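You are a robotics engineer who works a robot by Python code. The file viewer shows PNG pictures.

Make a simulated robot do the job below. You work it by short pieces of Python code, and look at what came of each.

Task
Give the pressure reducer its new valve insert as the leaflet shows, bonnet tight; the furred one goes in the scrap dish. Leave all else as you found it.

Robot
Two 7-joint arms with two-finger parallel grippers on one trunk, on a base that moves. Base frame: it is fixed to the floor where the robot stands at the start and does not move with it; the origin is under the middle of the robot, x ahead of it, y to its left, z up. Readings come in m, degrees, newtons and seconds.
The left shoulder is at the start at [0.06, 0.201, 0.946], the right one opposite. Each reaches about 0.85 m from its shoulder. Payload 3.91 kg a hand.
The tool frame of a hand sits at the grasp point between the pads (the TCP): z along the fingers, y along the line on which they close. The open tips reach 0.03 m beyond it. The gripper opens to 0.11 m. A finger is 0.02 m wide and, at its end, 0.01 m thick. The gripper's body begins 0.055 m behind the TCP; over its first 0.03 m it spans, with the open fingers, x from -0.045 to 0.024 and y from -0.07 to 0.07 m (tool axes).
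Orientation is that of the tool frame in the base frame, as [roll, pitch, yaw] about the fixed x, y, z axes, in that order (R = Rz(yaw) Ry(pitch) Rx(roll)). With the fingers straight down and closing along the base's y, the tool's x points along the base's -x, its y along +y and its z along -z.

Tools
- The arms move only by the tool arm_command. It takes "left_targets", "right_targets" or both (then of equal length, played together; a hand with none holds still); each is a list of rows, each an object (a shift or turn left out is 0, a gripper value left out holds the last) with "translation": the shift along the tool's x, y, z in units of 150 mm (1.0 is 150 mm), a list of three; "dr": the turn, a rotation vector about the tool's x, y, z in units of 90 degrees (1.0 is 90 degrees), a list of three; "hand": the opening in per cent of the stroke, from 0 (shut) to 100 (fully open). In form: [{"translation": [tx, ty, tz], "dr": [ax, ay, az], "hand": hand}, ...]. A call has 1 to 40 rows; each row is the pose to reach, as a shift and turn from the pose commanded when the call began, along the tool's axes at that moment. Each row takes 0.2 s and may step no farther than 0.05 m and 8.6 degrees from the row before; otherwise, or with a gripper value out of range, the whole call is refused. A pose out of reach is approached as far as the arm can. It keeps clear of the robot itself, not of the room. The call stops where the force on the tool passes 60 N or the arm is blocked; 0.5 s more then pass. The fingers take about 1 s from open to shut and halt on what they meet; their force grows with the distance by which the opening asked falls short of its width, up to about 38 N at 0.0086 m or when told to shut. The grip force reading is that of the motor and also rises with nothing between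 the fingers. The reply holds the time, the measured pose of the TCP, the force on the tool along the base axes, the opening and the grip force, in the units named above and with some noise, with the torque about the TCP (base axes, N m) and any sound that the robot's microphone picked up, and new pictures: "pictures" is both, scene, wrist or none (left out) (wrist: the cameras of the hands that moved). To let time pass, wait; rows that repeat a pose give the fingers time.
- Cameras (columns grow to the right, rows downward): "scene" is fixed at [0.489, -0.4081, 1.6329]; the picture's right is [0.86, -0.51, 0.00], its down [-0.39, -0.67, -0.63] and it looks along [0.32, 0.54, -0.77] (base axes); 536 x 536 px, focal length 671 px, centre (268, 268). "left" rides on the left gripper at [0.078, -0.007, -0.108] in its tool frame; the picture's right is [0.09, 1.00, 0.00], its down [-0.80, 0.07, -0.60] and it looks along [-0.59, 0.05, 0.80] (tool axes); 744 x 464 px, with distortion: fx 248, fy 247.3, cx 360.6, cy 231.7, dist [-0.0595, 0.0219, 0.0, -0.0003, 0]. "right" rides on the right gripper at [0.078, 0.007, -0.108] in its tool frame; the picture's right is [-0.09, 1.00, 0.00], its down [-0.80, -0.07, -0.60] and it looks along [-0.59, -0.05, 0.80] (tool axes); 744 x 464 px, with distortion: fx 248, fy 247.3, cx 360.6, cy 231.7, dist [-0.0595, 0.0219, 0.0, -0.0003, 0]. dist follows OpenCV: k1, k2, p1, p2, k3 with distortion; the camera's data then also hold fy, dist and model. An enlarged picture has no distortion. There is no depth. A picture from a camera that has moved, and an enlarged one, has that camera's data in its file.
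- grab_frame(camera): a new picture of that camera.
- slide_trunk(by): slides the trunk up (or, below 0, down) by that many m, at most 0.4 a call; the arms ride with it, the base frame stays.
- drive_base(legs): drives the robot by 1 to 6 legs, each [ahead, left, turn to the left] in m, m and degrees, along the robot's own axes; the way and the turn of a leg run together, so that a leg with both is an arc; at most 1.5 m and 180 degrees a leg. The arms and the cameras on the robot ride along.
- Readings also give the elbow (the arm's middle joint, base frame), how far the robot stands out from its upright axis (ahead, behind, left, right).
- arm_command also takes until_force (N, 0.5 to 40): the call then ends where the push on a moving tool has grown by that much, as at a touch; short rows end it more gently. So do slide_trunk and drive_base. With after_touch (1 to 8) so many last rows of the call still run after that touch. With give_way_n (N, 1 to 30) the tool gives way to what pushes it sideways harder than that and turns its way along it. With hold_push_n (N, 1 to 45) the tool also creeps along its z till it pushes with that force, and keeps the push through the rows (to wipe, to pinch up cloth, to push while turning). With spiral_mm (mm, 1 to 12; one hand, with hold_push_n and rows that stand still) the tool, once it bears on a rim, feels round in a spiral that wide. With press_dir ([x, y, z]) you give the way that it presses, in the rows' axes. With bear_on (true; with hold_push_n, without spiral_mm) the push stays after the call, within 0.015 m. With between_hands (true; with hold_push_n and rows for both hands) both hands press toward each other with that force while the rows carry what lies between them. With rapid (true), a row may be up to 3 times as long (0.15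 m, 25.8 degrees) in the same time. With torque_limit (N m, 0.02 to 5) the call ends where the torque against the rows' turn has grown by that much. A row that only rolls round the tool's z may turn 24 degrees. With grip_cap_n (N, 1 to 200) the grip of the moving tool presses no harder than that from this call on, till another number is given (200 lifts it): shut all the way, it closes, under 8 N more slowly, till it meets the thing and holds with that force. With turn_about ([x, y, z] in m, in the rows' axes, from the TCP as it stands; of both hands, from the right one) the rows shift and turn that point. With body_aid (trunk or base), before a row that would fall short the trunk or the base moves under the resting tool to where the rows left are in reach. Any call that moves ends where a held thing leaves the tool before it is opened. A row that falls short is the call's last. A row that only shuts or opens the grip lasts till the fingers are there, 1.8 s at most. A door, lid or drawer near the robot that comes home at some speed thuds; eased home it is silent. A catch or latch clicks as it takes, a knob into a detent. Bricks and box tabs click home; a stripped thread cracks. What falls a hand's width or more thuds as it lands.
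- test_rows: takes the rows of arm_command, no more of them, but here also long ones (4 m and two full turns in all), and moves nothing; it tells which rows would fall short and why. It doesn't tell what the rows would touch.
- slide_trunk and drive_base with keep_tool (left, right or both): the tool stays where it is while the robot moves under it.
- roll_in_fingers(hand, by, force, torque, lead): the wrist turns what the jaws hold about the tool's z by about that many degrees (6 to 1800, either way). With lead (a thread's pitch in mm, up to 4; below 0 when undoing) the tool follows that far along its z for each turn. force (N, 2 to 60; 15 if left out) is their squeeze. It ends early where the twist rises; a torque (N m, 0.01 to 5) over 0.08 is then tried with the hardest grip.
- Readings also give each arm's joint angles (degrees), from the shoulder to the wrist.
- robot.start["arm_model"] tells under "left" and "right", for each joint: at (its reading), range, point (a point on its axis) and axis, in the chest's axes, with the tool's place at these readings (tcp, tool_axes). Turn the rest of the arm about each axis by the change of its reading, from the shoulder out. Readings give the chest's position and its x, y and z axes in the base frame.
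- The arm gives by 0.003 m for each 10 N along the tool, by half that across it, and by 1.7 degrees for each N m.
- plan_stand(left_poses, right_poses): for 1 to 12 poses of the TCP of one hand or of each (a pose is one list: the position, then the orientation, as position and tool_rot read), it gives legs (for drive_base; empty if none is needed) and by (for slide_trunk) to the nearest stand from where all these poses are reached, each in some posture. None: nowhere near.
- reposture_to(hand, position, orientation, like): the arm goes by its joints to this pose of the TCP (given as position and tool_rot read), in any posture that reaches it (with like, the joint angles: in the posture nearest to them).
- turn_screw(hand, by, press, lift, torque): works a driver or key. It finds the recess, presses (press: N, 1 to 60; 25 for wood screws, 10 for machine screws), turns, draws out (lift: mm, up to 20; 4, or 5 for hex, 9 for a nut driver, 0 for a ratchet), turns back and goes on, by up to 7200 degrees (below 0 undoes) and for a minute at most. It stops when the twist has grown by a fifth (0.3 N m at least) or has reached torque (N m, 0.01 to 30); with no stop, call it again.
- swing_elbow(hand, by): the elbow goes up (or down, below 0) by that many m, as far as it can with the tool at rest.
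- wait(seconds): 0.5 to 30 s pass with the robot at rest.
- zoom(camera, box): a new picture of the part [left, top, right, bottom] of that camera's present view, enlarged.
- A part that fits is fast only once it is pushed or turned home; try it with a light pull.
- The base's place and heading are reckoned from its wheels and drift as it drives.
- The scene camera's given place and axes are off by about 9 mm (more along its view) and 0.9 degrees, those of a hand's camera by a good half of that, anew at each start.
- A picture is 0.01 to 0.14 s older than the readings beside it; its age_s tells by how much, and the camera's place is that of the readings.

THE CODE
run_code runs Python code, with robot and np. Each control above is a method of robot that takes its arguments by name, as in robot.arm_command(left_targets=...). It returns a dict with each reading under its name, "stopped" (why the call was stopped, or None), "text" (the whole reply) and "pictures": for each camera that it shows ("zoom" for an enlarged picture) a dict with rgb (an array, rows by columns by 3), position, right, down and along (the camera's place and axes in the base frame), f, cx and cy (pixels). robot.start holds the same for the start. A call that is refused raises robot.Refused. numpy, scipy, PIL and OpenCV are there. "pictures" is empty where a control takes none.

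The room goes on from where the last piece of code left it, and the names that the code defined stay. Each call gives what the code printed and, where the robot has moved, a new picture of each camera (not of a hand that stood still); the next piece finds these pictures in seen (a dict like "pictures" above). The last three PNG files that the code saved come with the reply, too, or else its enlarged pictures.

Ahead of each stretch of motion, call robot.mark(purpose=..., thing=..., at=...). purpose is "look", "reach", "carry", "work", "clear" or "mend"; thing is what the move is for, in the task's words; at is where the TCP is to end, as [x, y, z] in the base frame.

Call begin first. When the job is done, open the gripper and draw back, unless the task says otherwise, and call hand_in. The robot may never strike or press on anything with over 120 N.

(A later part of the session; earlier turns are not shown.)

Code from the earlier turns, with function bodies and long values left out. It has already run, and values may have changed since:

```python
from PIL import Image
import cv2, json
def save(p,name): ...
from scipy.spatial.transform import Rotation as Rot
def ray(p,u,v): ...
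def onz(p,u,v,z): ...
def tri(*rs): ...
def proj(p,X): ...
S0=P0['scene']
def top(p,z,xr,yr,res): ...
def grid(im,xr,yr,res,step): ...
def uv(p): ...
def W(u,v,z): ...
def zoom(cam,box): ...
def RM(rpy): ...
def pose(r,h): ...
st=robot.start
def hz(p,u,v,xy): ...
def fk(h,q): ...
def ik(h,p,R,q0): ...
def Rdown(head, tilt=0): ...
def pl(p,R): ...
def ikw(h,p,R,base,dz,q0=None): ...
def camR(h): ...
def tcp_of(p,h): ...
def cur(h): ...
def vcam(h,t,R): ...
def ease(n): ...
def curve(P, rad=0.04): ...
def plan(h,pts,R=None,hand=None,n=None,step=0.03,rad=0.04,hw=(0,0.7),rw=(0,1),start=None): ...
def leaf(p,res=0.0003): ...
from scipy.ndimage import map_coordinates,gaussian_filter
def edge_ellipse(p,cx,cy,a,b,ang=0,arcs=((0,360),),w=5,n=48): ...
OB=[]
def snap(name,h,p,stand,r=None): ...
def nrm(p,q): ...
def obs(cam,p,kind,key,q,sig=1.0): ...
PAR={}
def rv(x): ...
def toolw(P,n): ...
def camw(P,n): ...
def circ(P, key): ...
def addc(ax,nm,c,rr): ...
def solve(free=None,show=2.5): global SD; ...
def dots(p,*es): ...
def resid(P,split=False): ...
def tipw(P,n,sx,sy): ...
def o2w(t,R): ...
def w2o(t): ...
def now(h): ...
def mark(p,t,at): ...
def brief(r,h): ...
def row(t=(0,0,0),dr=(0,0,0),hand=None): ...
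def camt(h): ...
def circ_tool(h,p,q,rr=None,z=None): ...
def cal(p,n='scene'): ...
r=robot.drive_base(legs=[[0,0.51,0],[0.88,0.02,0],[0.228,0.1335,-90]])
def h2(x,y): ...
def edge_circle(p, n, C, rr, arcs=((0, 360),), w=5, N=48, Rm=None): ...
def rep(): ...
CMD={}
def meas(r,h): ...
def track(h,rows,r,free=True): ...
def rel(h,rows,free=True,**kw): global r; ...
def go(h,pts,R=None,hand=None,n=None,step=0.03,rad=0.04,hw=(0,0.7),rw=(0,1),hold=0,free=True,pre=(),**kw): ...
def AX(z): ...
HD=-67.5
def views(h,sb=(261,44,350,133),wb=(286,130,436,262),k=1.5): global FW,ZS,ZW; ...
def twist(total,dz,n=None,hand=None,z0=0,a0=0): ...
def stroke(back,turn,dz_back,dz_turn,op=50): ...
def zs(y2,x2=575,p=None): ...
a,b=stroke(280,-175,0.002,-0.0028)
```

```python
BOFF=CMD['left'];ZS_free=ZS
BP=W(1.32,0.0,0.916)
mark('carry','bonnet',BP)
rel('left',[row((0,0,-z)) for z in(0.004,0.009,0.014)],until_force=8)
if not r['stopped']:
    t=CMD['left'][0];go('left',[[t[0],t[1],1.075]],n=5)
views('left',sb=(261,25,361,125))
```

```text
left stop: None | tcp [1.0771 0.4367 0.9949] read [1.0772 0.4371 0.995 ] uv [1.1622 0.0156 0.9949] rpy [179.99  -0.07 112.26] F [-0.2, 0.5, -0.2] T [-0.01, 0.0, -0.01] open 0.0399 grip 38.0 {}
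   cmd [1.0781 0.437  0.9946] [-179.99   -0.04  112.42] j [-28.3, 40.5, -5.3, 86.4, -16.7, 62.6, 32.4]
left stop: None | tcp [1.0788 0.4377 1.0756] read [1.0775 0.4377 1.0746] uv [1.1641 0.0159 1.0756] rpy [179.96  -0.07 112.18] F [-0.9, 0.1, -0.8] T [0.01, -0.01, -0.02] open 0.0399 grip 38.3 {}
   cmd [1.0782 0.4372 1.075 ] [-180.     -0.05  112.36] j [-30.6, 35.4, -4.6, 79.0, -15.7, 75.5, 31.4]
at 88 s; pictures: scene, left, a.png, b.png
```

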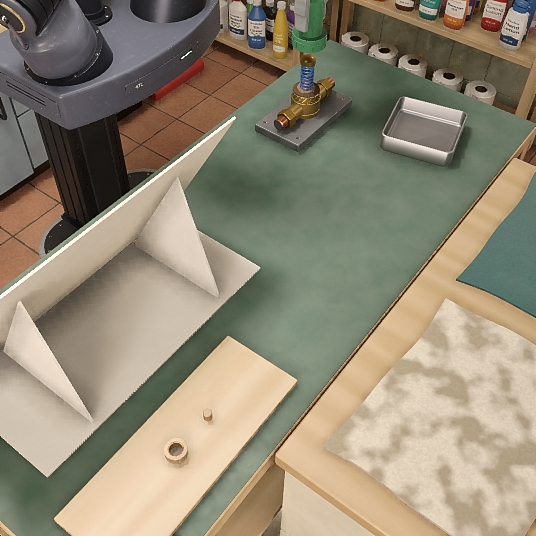

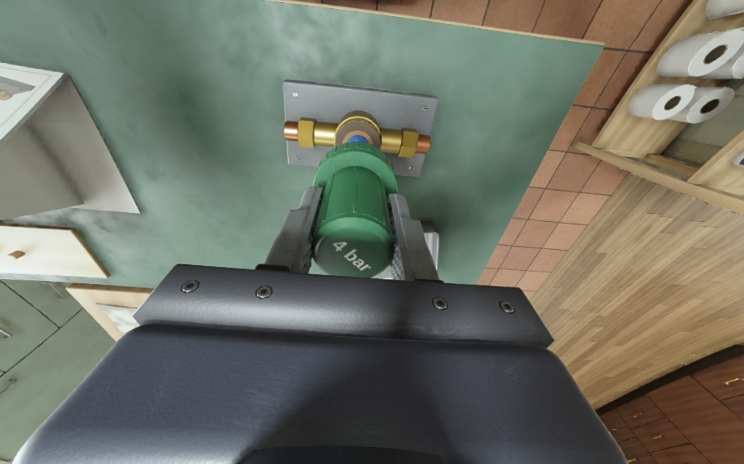

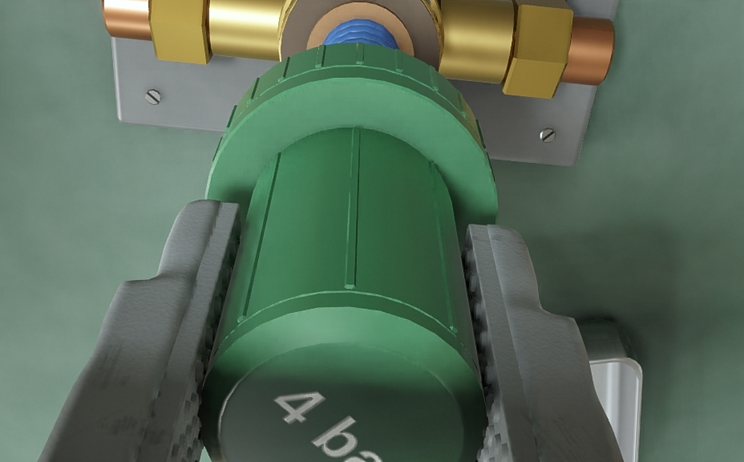

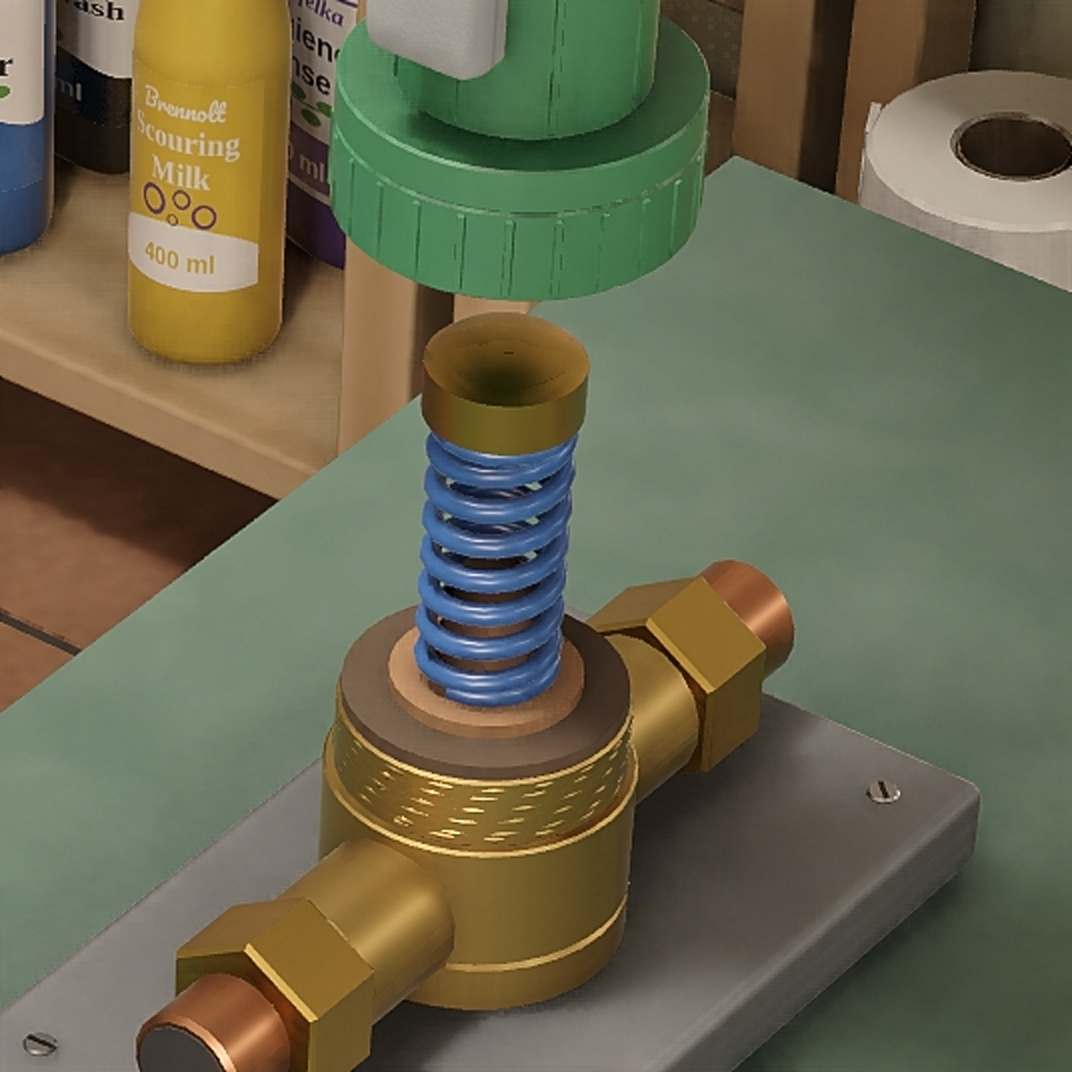

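```python
SB=(261,39,350,128)
REF_stack=zoom('scene',SB)
go('left',[BP+[0,0,0.159],BP+[0,0,0.009]],Rdown(HD),rad=0.075,n=10)
rel('left',[row((0,0,z)) for z in np.arange(0.003,0.0181,0.003)],until_force=4)
views('left',sb=(300,30,400,130))
```

```text
left stop: None | tcp [1.2289 0.4775 0.925 ] read [1.2296 0.4785 0.9235] uv [ 1.3185 -0.0015  0.925 ] rpy [-179.97   -0.09  112.21] F [0.2, -0.4, -0.8] T [-0.02, 0.0, 0.0] open 0.0399 grip 38.2 {}
   cmd [1.2297 0.4791 0.9248] [-180.     -0.02  112.42] j [-10.1, 39.0, -9.8, 92.6, -18.0, 51.1, 13.6]
left stop: stopped in row 5 (left hand): the force on the tool changed by as much as was asked; the commanded pose now lies on the row's line, as far along as the tool got | tcp [1.2291 0.4793 0.9174] read [1.2306 0.478  0.9169] uv [1.3193 0.     0.9174] rpy [179.99  -0.02 112.26] F [0.1, -0.3, -0.2] T [-0.03, 0.03, 0.02] open 0.0399 grip 38.0 {'stopped in row 5 (left hand)': "the force on the tool changed by as much as was asked; the commanded pose now lies on the row's line, as far along as the tool got"}
   cmd [1.2299 0.4787 0.9171] [179.99  -0.05 112.22] j [-9.8, 39.7, -9.9, 92.9, -18.1, 50.0, 13.6]
at 91 s; pictures: scene, left, a.png, b.png
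```

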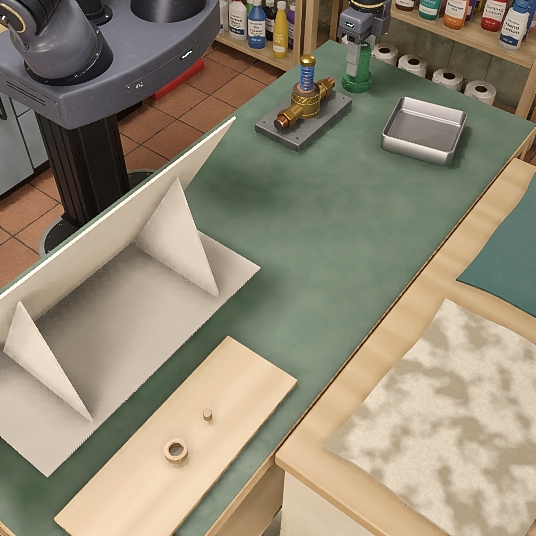

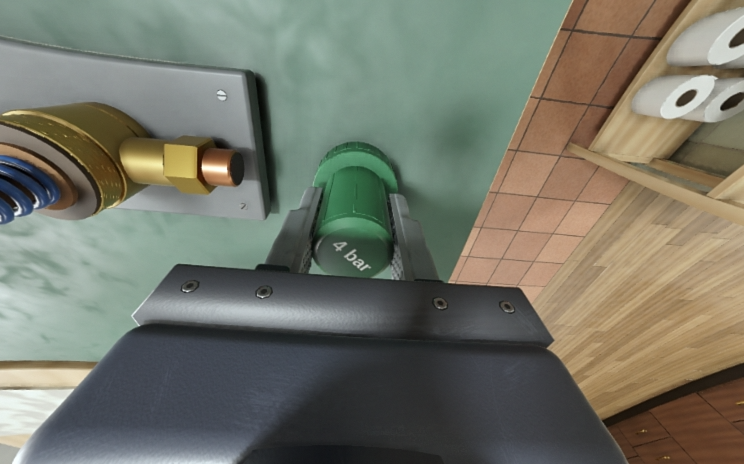

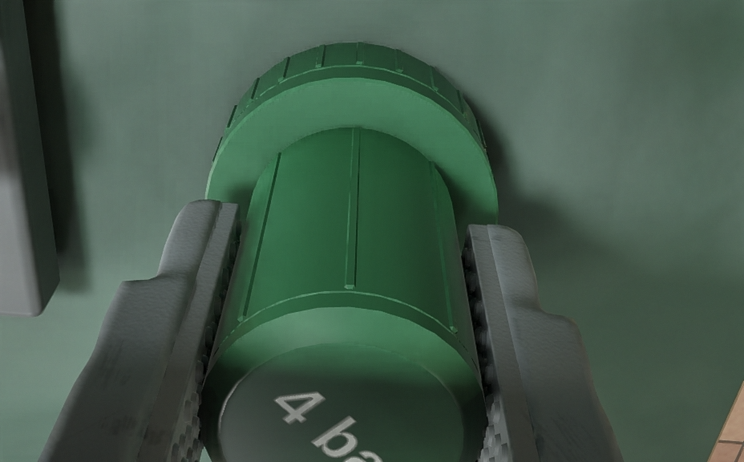

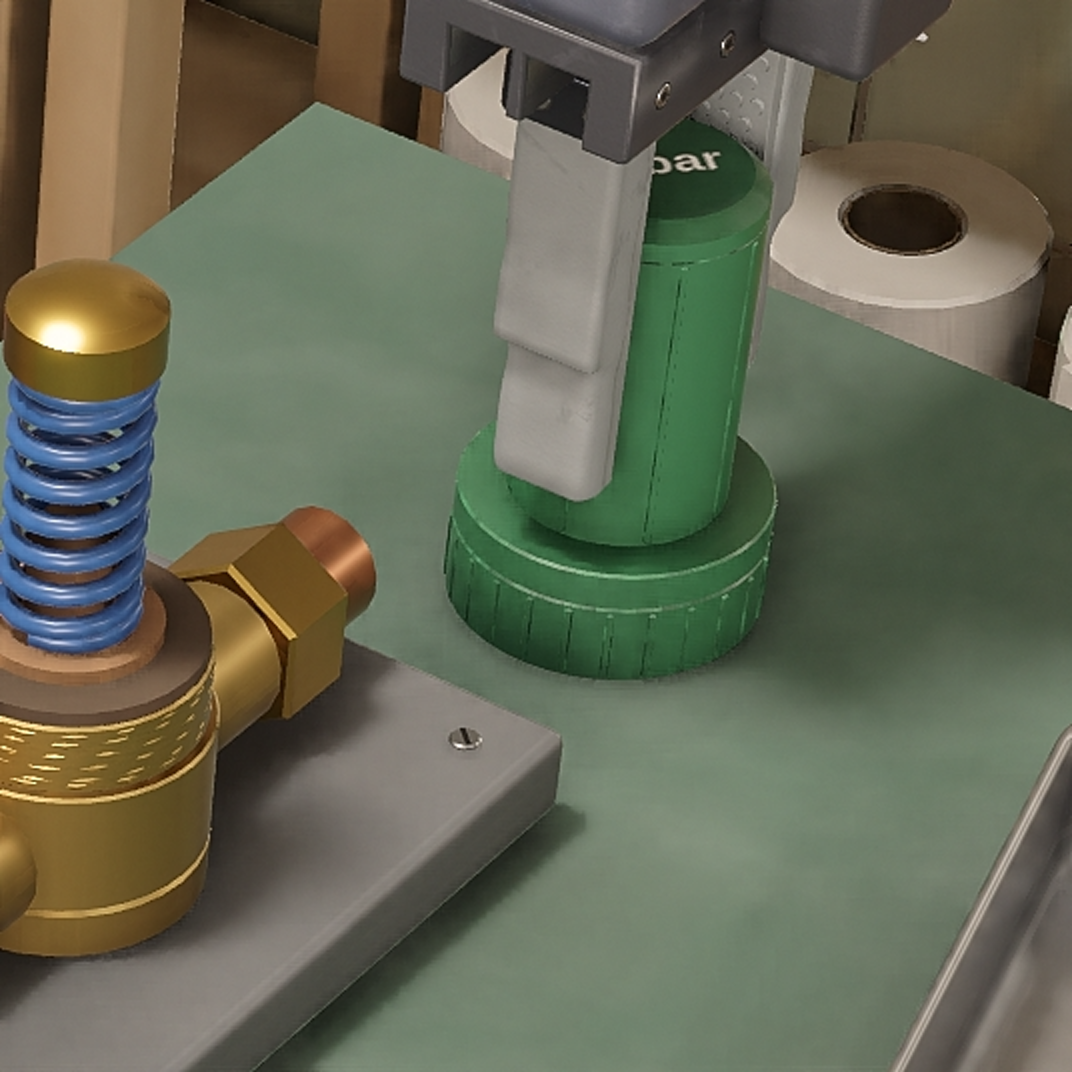

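```python
BPARK=CMD['left']
t=CMD['left'][0]
mark('clear','bonnet',t+[0,0,0.08])
rows=[row(hand=50)]+plan('left',[t+[0,0,0.135],AX(1.05),AX(1.028)],Rdown(HD),hand=44,n=11,rad=[0.06,0.02],hw=(0.5,1),start=CMD['left'][:2])
for x,s in zip(rows[1:],ease(11)): x['hand']=50. if s<0.5 else 44.
mark('reach','spring plate',AX(1.003))
rel('left',rows)
views('left',sb=(261,30,350,119),wb=(292,130,436,240))
Image.fromarray(cv2.resize(REF_stack['rgb'],None,fx=2,fy=2,interpolation=cv2.INTER_CUBIC)).save('c.png')
```

```text
left stop: None | tcp [1.079  0.438  1.0273] read [1.0794 0.4386 1.0257] uv [1.1644 0.0161 1.0273] rpy [179.84  -0.09 112.64] F [0.5, 0.0, -0.2] T [0.02, 0.01, 0.02] open 0.0488 grip 0.1 {}
   cmd [1.0789 0.4376 1.0273] [179.91  -0.07 112.57] j [-29.4, 37.9, -5.4, 84.3, -16.1, 67.5, 32.2]
at 95 s; pictures: scene, left, a.png, b.png, c.png
```

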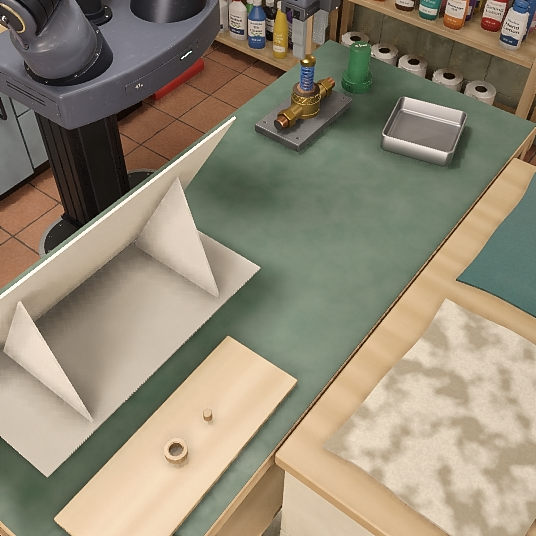

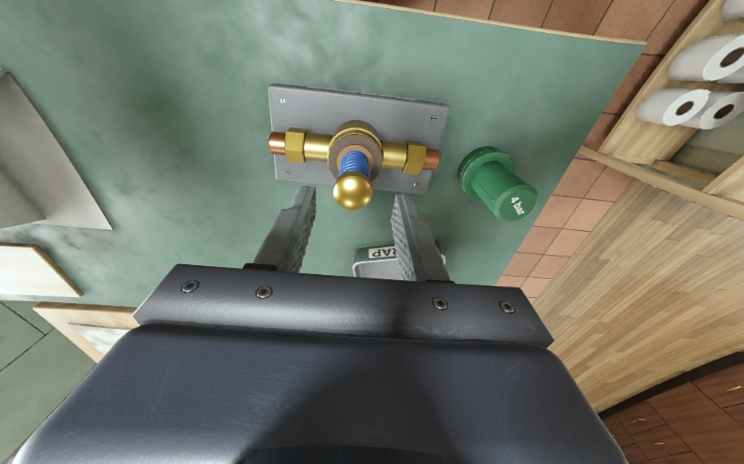

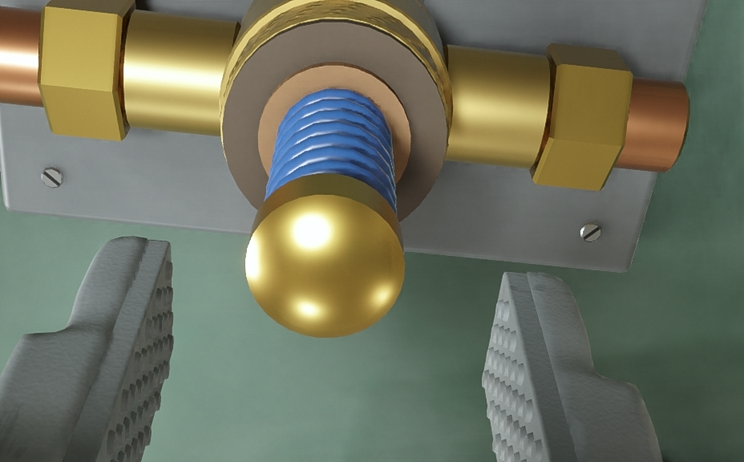

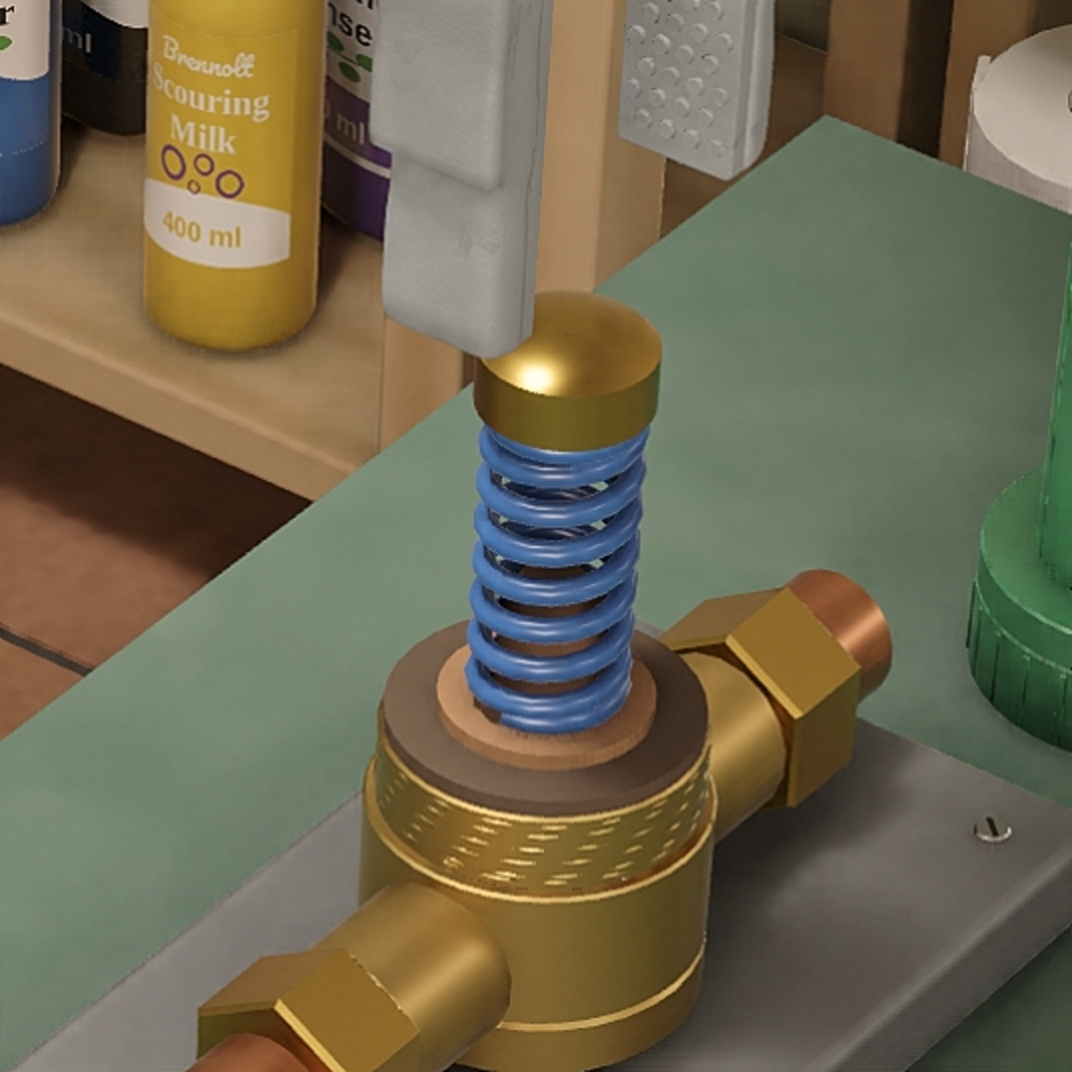

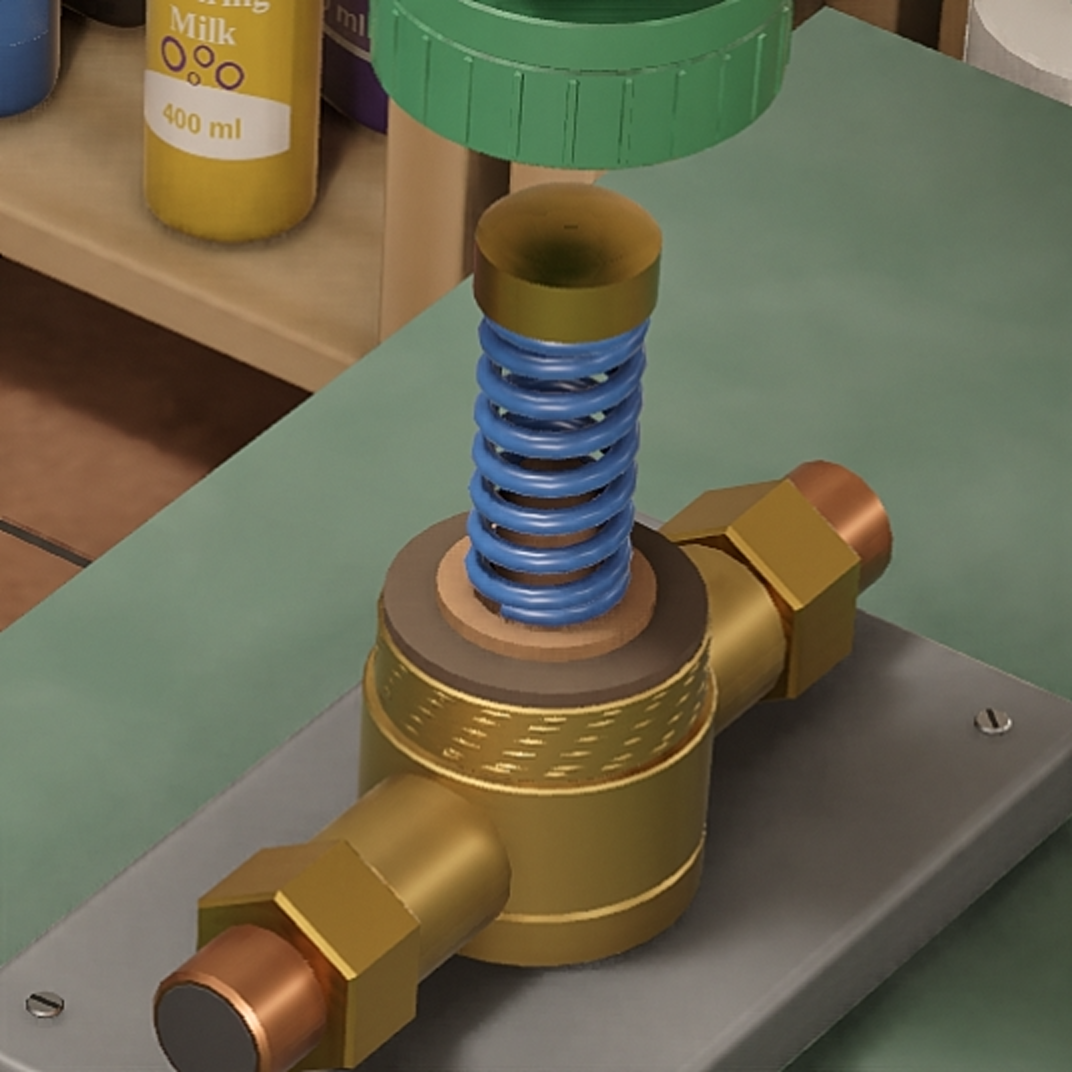

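```python
def wcam(p,h,t,R):
    c,Rc=camt(h);Rc=R@Rc;d=dict(p);d.update(position=t+R@c,right=Rc[:,0],down=Rc[:,1],along=Rc[:,2]);return d
def find_circle(pc,C,rr,win=12):
    g=gaussian_filter(pc['rgb'].astype(float).mean(2),0.7);gy,gx=np.gradient(g)
    a=np.linspace(0,2*np.pi,40,endpoint=False);c0=proj(pc,C)[0];best=(0,)
    E=proj(pc,C+rr*np.c_[np.cos(a),np.sin(a),0*a])-c0;N=E/np.linalg.norm(E,axis=1)[:,None]
    o=np.stack(np.meshgrid(np.arange(-win,win+.01,.33),np.arange(-win,win+.01,.33)),-1).reshape(-1,2)
    Q=c0+o[:,None]+E[None];co=[Q[...,1].ravel(),Q[...,0].ravel()]
    s=np.sqrt(np.abs(map_coordinates(gx,co,order=1).reshape(len(o),-1)*N[:,0]+map_coordinates(gy,co,order=1).reshape(len(o),-1)*N[:,1])).mean(1)
    i=np.argmax(s);return c0+o[i],s[i]
NS=[10]
def locate(h,keys='ABCD',out='c.png'):
    n=h[0].upper()+str(NS[0]);NS[0]+=1
    F=robot.grab_frame(camera=h)['pictures'][h];snap(n,h,F,2,r);PAR['s_'+n]=np.zeros(6);tiles=[]
    for k in keys:
        q=proj(cal(F,n),PAR['p_'+k])[0];x0=int(np.clip(q[0]-62,0,620));y0=int(np.clip(q[1]-39,0,386))
        z=zoom(h,[x0,y0,x0+124,y0+78]);c,s=find_circle(cal(z,n),PAR['p_'+k],0.0027,win=16)
        obs(n,z,'pt',k,c,0.8)
        im=np.pad(dots(z,c),((40,40),(40,40),(0,0)));tiles.append(cv2.resize(im[int(c[1]):int(c[1])+80,int(c[0]):int(c[0])+80],(160,160)))
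    keep=OB[:];OB[:]=[o for o in OB if o['cam']==n];solve(free=['s_'+n],show=2);OB[:]=keep
    if out: Image.fromarray(np.hstack(tiles)).save(out)
    t,R=toolw(PAR,n);print(n,'pose',t,np.round(pl(t,R)[3:],2),'axis offset (tool x,y mm) at tip',(R.T@(AX(t[2]-0.03)-t))[:2]*1000);return n
n=locate('left')
addc('pl0','prim',AX(0.98),0.0135);addc('pl0','pbot',AX(0.972),0.0135);addc('red','dia',AX(0.92),0.0245);addc('red','disc',AX(0.923),0.0165)
obs(n,ZW,'circ',('pl0','prim'),edge_ellipse(ZW,325,265,80,72,ang=5,arcs=((-10,30),(150,190)),w=3),1)
obs(n,ZW,'circ',('pl0','prim'),[(328,195)],1);obs(n,ZW,'circ',('pl0','pbot'),[(329,173)],1)
obs('scene',REF_stack,'circ',('pl0','prim'),[h2(475,238),h2(662,243),h2(567,289)],0.7)
obs('scene',REF_stack,'circ',('pl0','pbot'),[h2(473,290),h2(658,296),h2(565,343)],0.7)
obs('scene',REF_stack,'circ',('red','dia'),[h2(384,597),h2(709,604),h2(545,696)],0.7)
obs('scene',REF_stack,'circ',('red','disc'),[h2(437,583),h2(656,588),h2(546,648)],0.7)
obs(n,ZW,'circ',('red','disc'),[(258,135),(411,140)],1)
solve(show=2.7);rep()
print([(k,PAR[k]) for k in PAR if 'pl0' in k])
t,R=toolw(PAR,n);print(t,R.T@(circ(PAR,('pl0','pbot'))[0]-t),CMD['left'][0])
```

```text
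rms 0.39
L10 pose [1.0796 0.4389 1.0265] [179.81  -0.12 112.73] axis offset (tool x,y mm) at tip [-1.4931 -1.6605]
rms 0.44
r_dia [0.0245] [0.0001]
r_stemtop [0.0055] [0.]
r_disc [0.0165] [0.]
tip [0.0002 0.0003] [0. 0.]
scene [-0.005  -0.0035  0.0027  0.0072 -0.0201 -0.0004] [0.0023 0.0017 0.002  0.0016 0.0015 0.0045]
he_left [ 0.0024  0.0038 -0.0009  0.0067  0.0034 -0.0082] [0.0003 0.0003 0.0003 0.0012 0.0015 0.0012]
he_right [ 0.0053  0.0004 -0.0006  0.002  -0.0056 -0.0056] [0.0003 0.0002 0.0003 0.0012 0.0017 0.0013]
b_0 [0. 0. 0.] [0. 0. 0.]
b_1 [-0.0003 -0.0004 -0.0079] [0.001  0.0019 0.0035]
a_red [1.0789 0.4373] [0.0023 0.0031]
z_redtop [0.9907] [0.0006]
r_top [0.0169] [0.0001]
z_redtopcyl [0.9879] [0.0006]
r_topcyl [0.0205] [0.0001]
z_redcollar [0.9259] [0.0007]
r_collar [0.0294] [0.0002]
z_redcollarbot [0.9041] [0.0008]
r_collarbot [0.0297] [0.0002]
b_2 [0.005  0.008  0.0448] [0.004  0.0024 0.0047]
r_prim [0.0135] [0.0001]
r_pbot [0.0135] [0.0001]
z_reddia [0.918] [0.0007]
z_reddisc [0.9209] [0.0007]
[('a_pl0', array([1.0785, 0.4372])), ('z_pl0prim', array([0.9799])), ('z_pl0pbot', array([0.971]))]
[1.0796 0.439  1.0266] [-0.0014 -0.0019  0.0555] [1.0789 0.4376 1.0273]
at 95 s; pictures: c.png
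```

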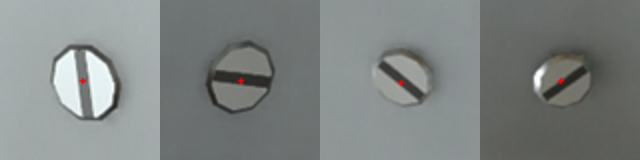

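```python
def fuse(h,n,k=0.6):
    tm,Rm=toolw(PAR,n);t,R,c=CMD[h];CMD[h]=(t+k*(tm-t),R@rv(k*Rot.from_matrix(R.T@Rm).as_rotvec()),max(c,3))
fuse('left',n)
g=np.array([*PAR['a_pl0'],1.0012])
go('left',[g+[0,0,0.014],g],Rdown(HD),hand=36,n=3,rad=0.01)
n=locate('left',keys='AB',out=None)
t,R=toolw(PAR,n);print(R.T@(circ(PAR,('pl0','pbot'))[0]-t))
views('left',sb=(261,30,350,119),wb=(292,160,416,238))
```

```text
left stop: None | tcp [1.0787 0.4351 1.0026] read [1.0787 0.4357 1.0012] uv [1.1631 0.0136 1.0026] rpy [-179.95   -0.09  112.78] F [-0.6, 1.2, -0.1] T [-0.01, -0.02, -0.01] open 0.0398 grip 0.1 {}
   cmd [1.0785 0.4368 1.0014] [-179.97   -0.02  112.57] j [-28.7, 39.9, -5.6, 85.9, -16.3, 63.6, 32.5]
rms 0.38
L11 pose [1.0783 0.4368 1.0026] [-179.98   -0.15  112.66] axis offset (tool x,y mm) at tip [0.1883 0.6967]
[0.0003 0.0003 0.0315]
at 96 s; pictures: scene, left, a.png, b.png
```

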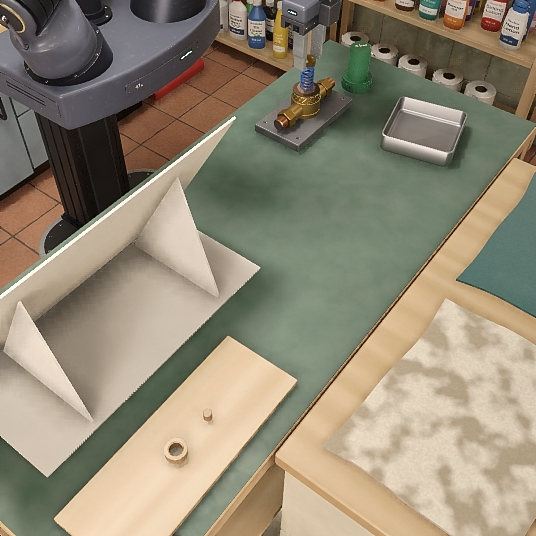

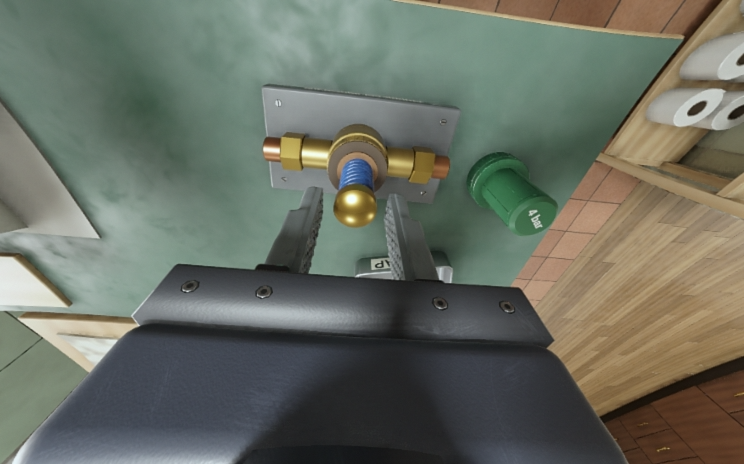

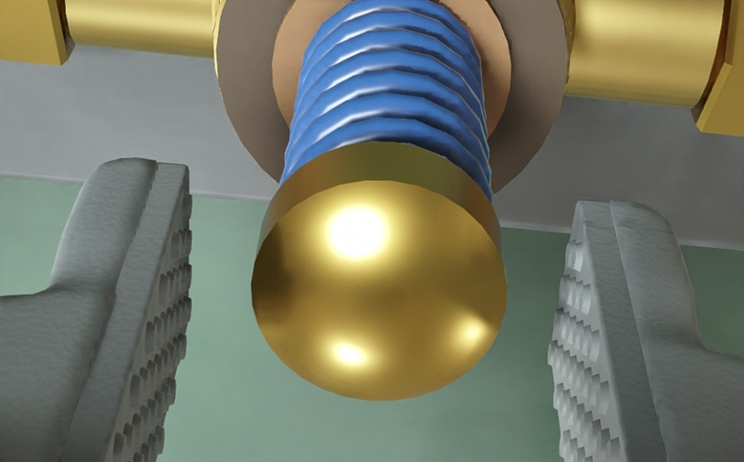

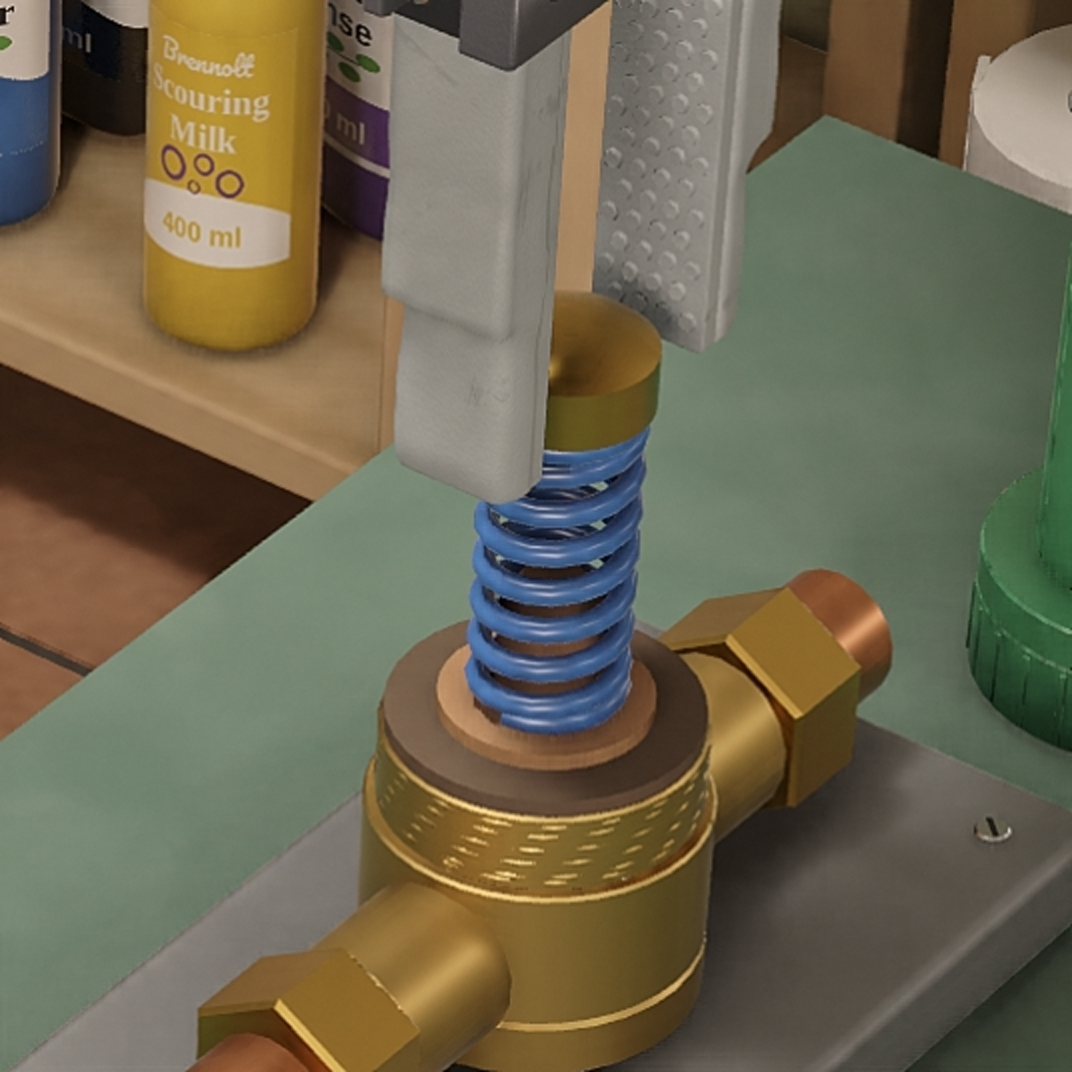

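```python
d=(0.0002,0.0002,0.0012)
rel('left',[row(d,hand=33),row(d,hand=0)],grip_cap_n=14)
PGRIP=CMD['left'];PP=W(1.03,-0.10,0.89)
if 0.0245<r['left_opening']<0.028:
    mark('carry','spring plate',PP)
    rel('left',[row((0,0,-z)) for z in(0.006,0.018,0.033)])
views('left',sb=(261,15,350,104),wb=(292,160,416,238))
```

```text
left stop: None | tcp [1.0776 0.4369 1.001 ] read [1.0785 0.4369 1.0022] uv [1.1627 0.0156 1.001 ] rpy [-179.77    0.18  112.79] F [-0.2, 0.2, 0.6] T [0.01, 0.03, 0.01] open 0.0262 grip 11.1 {}
   cmd [1.0785 0.437  1.0005] [-179.93    0.04  112.61] j [-28.7, 39.8, -5.7, 86.1, -16.4, 63.2, 32.5]
left stop: None | tcp [1.0783 0.4352 1.0344] read [1.0782 0.4364 1.0345] uv [1.1627 0.0138 1.0344] rpy [-179.92    0.29  112.76] F [-0.7, -0.1, -0.9] T [-0.01, 0.04, 0.01] open 0.0262 grip 11.2 {}
   cmd [1.0785 0.4367 1.0338] [-179.92    0.11  112.64] j [-29.8, 37.5, -5.4, 83.4, -16.0, 68.4, 32.3]
at 99 s; pictures: scene, left, a.png, b.png
```

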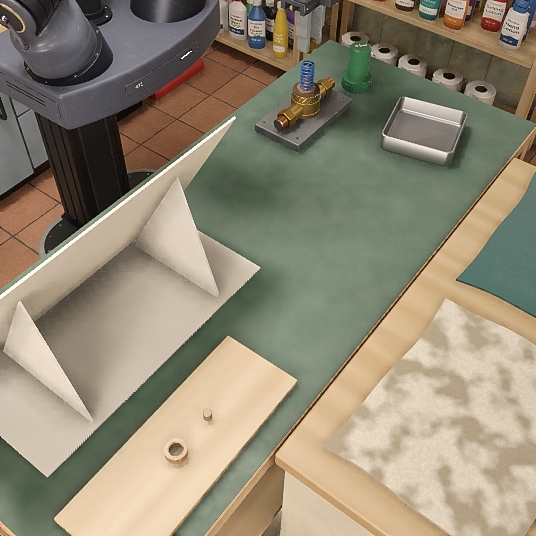

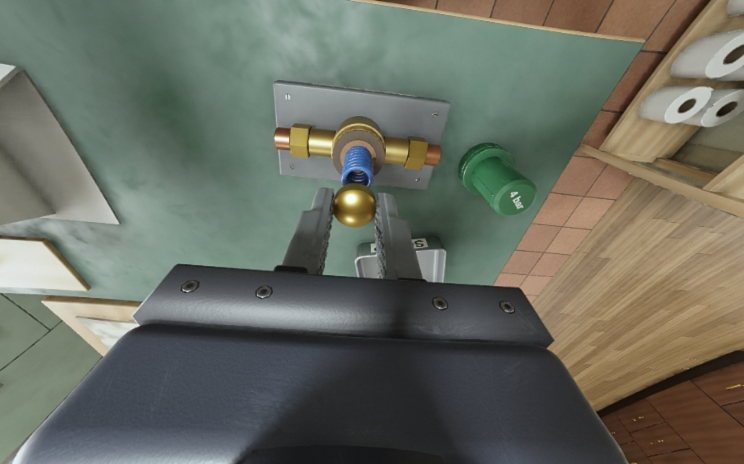

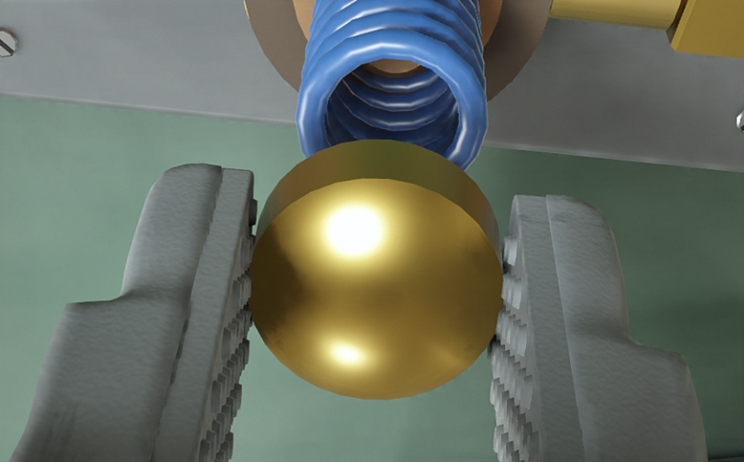

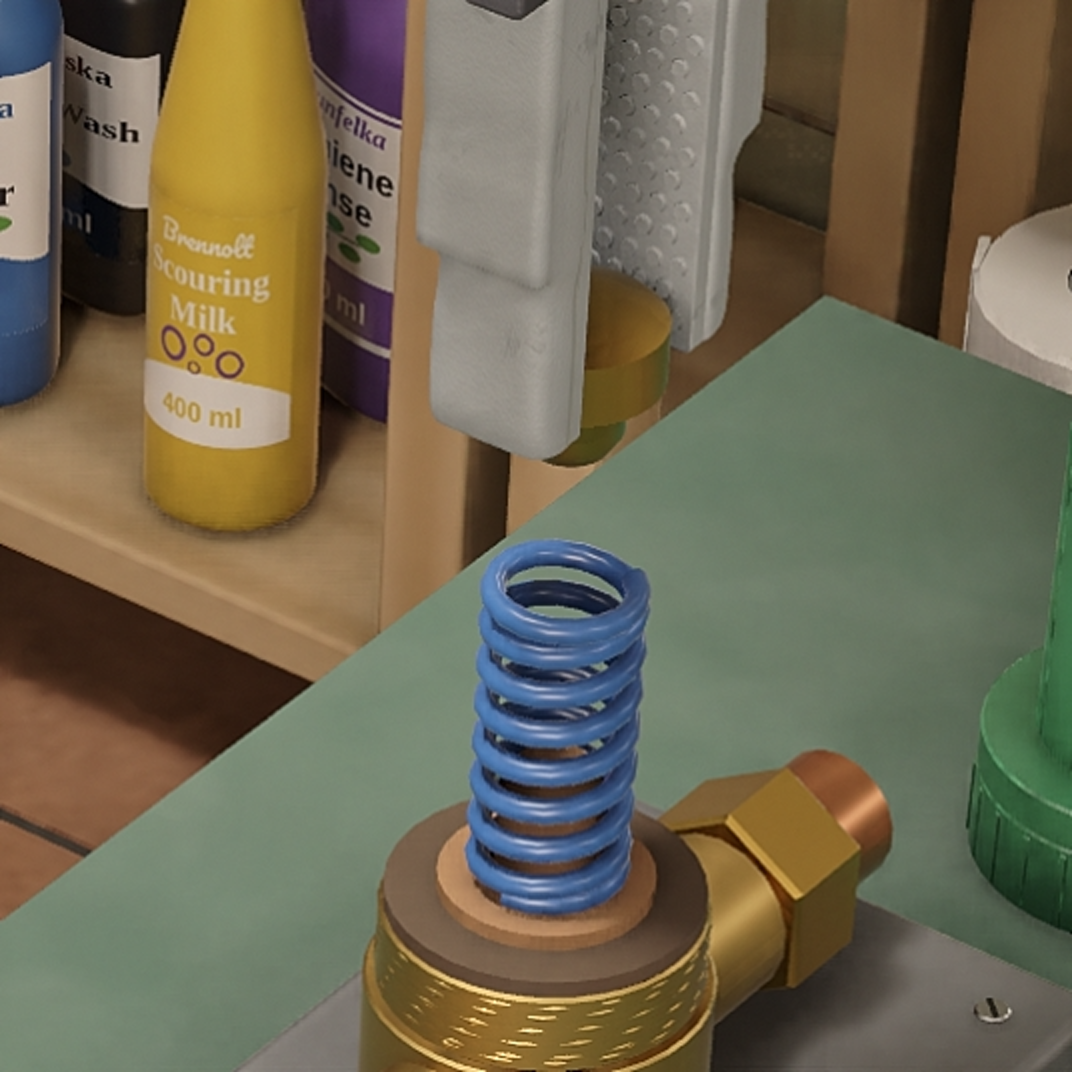

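```python
REF_spring=zoom('scene',SB)
def track(h,rows,r,free=True):
    tm,Rm=meas(r,h)
    if rows is None or h not in CMD: CMD[h]=(tm,Rm,1);return
    t,R,n=CMD[h];x=rows[-1]
    if r['stopped']:
        d=R@np.array(x['translation'])
        if np.linalg.norm(x['dr'])>1e-3 or np.linalg.norm(d)<1e-6: CMD[h]=(tm,Rm,1);return
        d/=np.linalg.norm(d);CMD[h]=(t+d*((tm-t)@d),R,2);return
    t=t+R@np.array(x['translation'])*0.15;R=R@rv(np.array(x['dr'])*np.pi/2)
    if free:
        k=max(1/(n+1),0.25);t=t+k*(tm-t);R=R@rv(k*Rot.from_matrix(R.T@Rm).as_rotvec());n+=1
    CMD[h]=(t,R,n)
def brief(r,h):
    t,R=meas(r,h)
    print(h,'stop:',r['stopped'] and r['stopped'][:110],'| tcp',t.round(4),'uv',uv(t).round(4),'rpy',np.round(pl(t,R)[3:],2),'F',r[h+'_ft_force'],'T',r[h+'_wrist_torque'],'open',r[h+'_opening'],'grip',r[h+'_grip_force'],{k:v for k,v in r.items() if k not in st and 'joints allow' not in k and not k.startswith('stopped in')})
def touch(h,dist,step=0.0012,f=2.5): return rel(h,[row((0,0,z)) for z in np.arange(step,dist+1e-6,step)],until_force=f)
PP=W(1.03,-0.10,0.892)
go('left',[PP+[0,0,0.142],PP+[0,0,0.006]],Rdown(HD),rad=0.085,n=10)
touch('left',0.014)
def sbox(X,w=89):
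    q=proj(cal(S0),X)[0];return [q[0]-w//2,max(0,q[1]-w//2),q[0]-w//2+w,max(0,q[1]-w//2)+w]
views('left',sb=sbox(PP-[0,0,0.02]),wb=(292,160,416,238))
```

```text
left stop: None | tcp [0.9957 0.2785 0.9002] uv [ 1.0288 -0.1022  0.9002] rpy [-179.98    0.22  112.79] F [0.1, 0.4, -1.3] T [-0.01, 0.0, -0.01] open 0.0262 grip 10.9 {}
   cmd [0.9959 0.2803 0.8986] [-180.      0.05  112.57] j [-29.8, 78.2, -4.3, 37.2, -13.9, 74.6, 33.4]
left stop: stopped in row 9 (left hand): the force on the tool changed by as much as was asked; the commanded pose now li | tcp [0.996  0.2799 0.8918] uv [ 1.0297 -0.101   0.8918] rpy [-179.96    0.26  112.8 ] F [-1.1, -1.0, 0.1] T [0.02, 0.01, -0.03] open 0.0262 grip 11.3 {}
   cmd [0.9959 0.2803 0.8918] [-180.      0.05  112.57] j [-29.7, 78.5, -4.4, 38.2, -13.9, 73.2, 33.6]
at 103 s; pictures: scene, left, a.png, b.png
```

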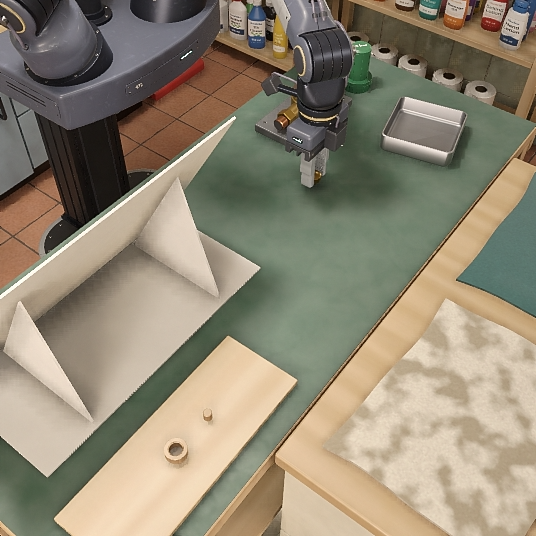

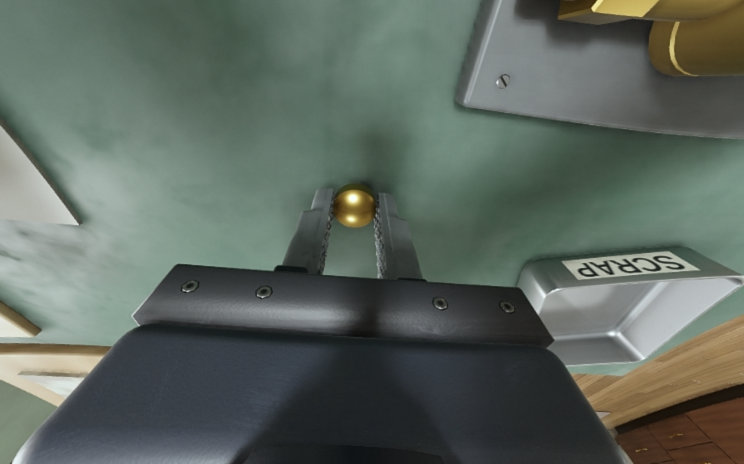

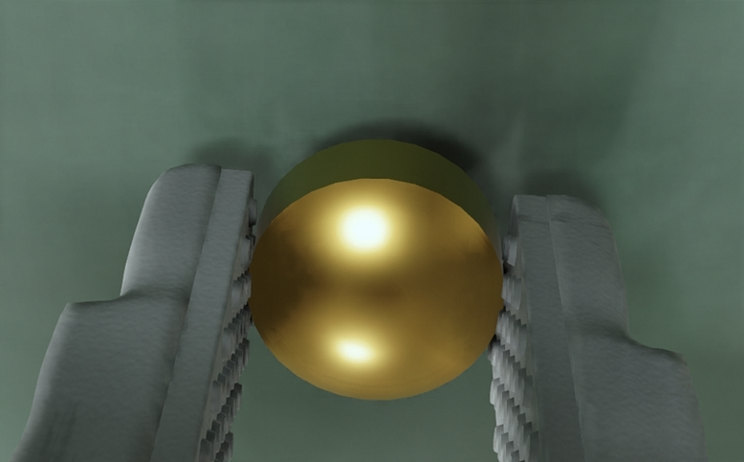

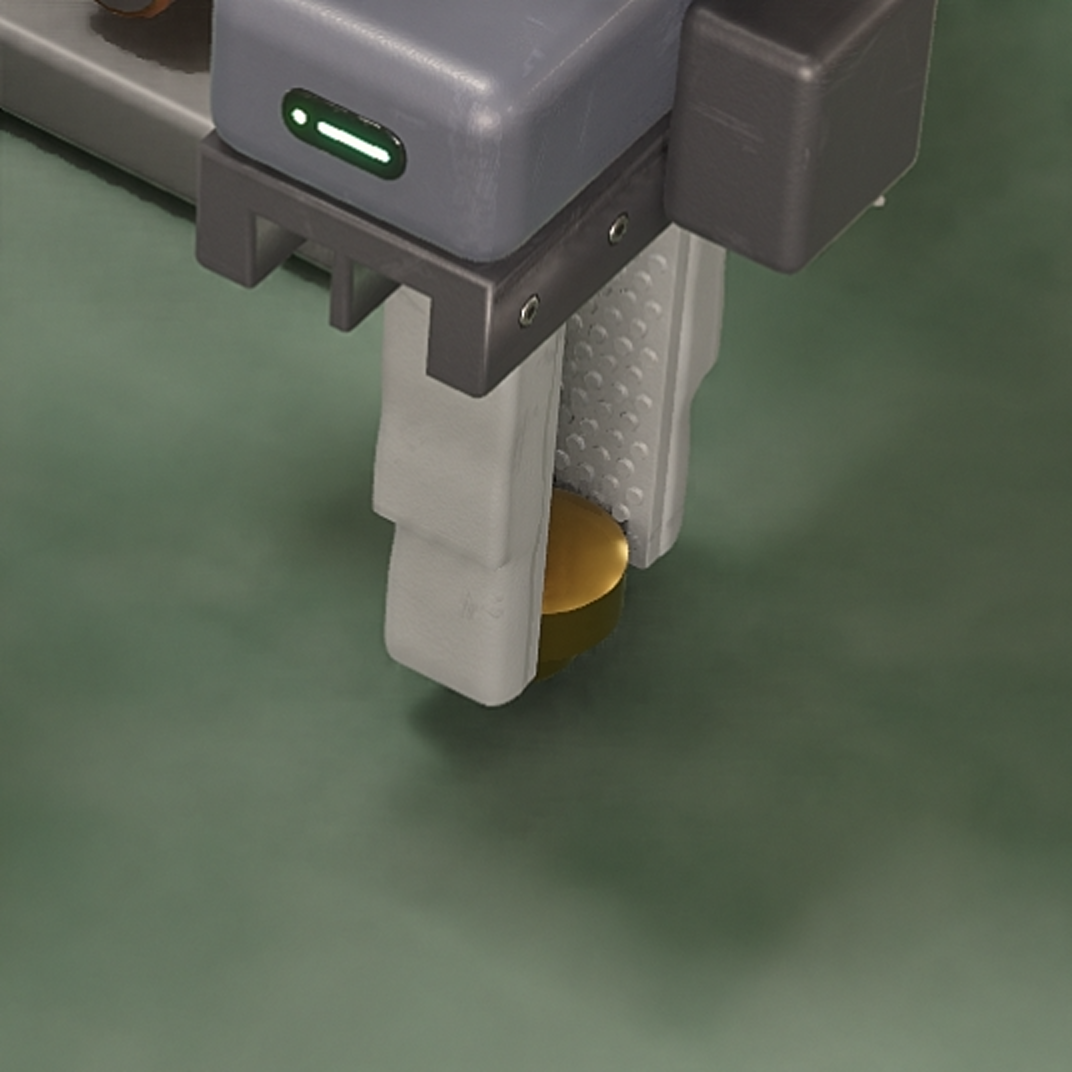

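```python
PPARK=CMD['left'];ZW_plate=ZW
mark('clear','spring plate',PP+[0,0,0.06])
rel('left',[row(hand=28),row(hand=36)])
views('left',sb=sbox(PP-[0,0,0.02]),wb=(292,160,416,238))
```

```text
left stop: None | tcp [0.9954 0.2807 0.8921] uv [ 1.0294 -0.1001  0.8921] rpy [179.94   0.09 112.26] F [1.0, 0.1, -0.5] T [0.0, 0.03, 0.0] open 0.0395 grip 0.0 {'left_mean force': [-0.02, 0.19, -0.25], 'right_mean force': [0.1, 0.1, -0.32]}
   cmd [0.9957 0.2805 0.8919] [179.98   0.07 112.47] j [-29.7, 78.6, -4.3, 38.0, -14.0, 73.5, 33.1]
at 104 s; pictures: scene, left, a.png, b.png
```

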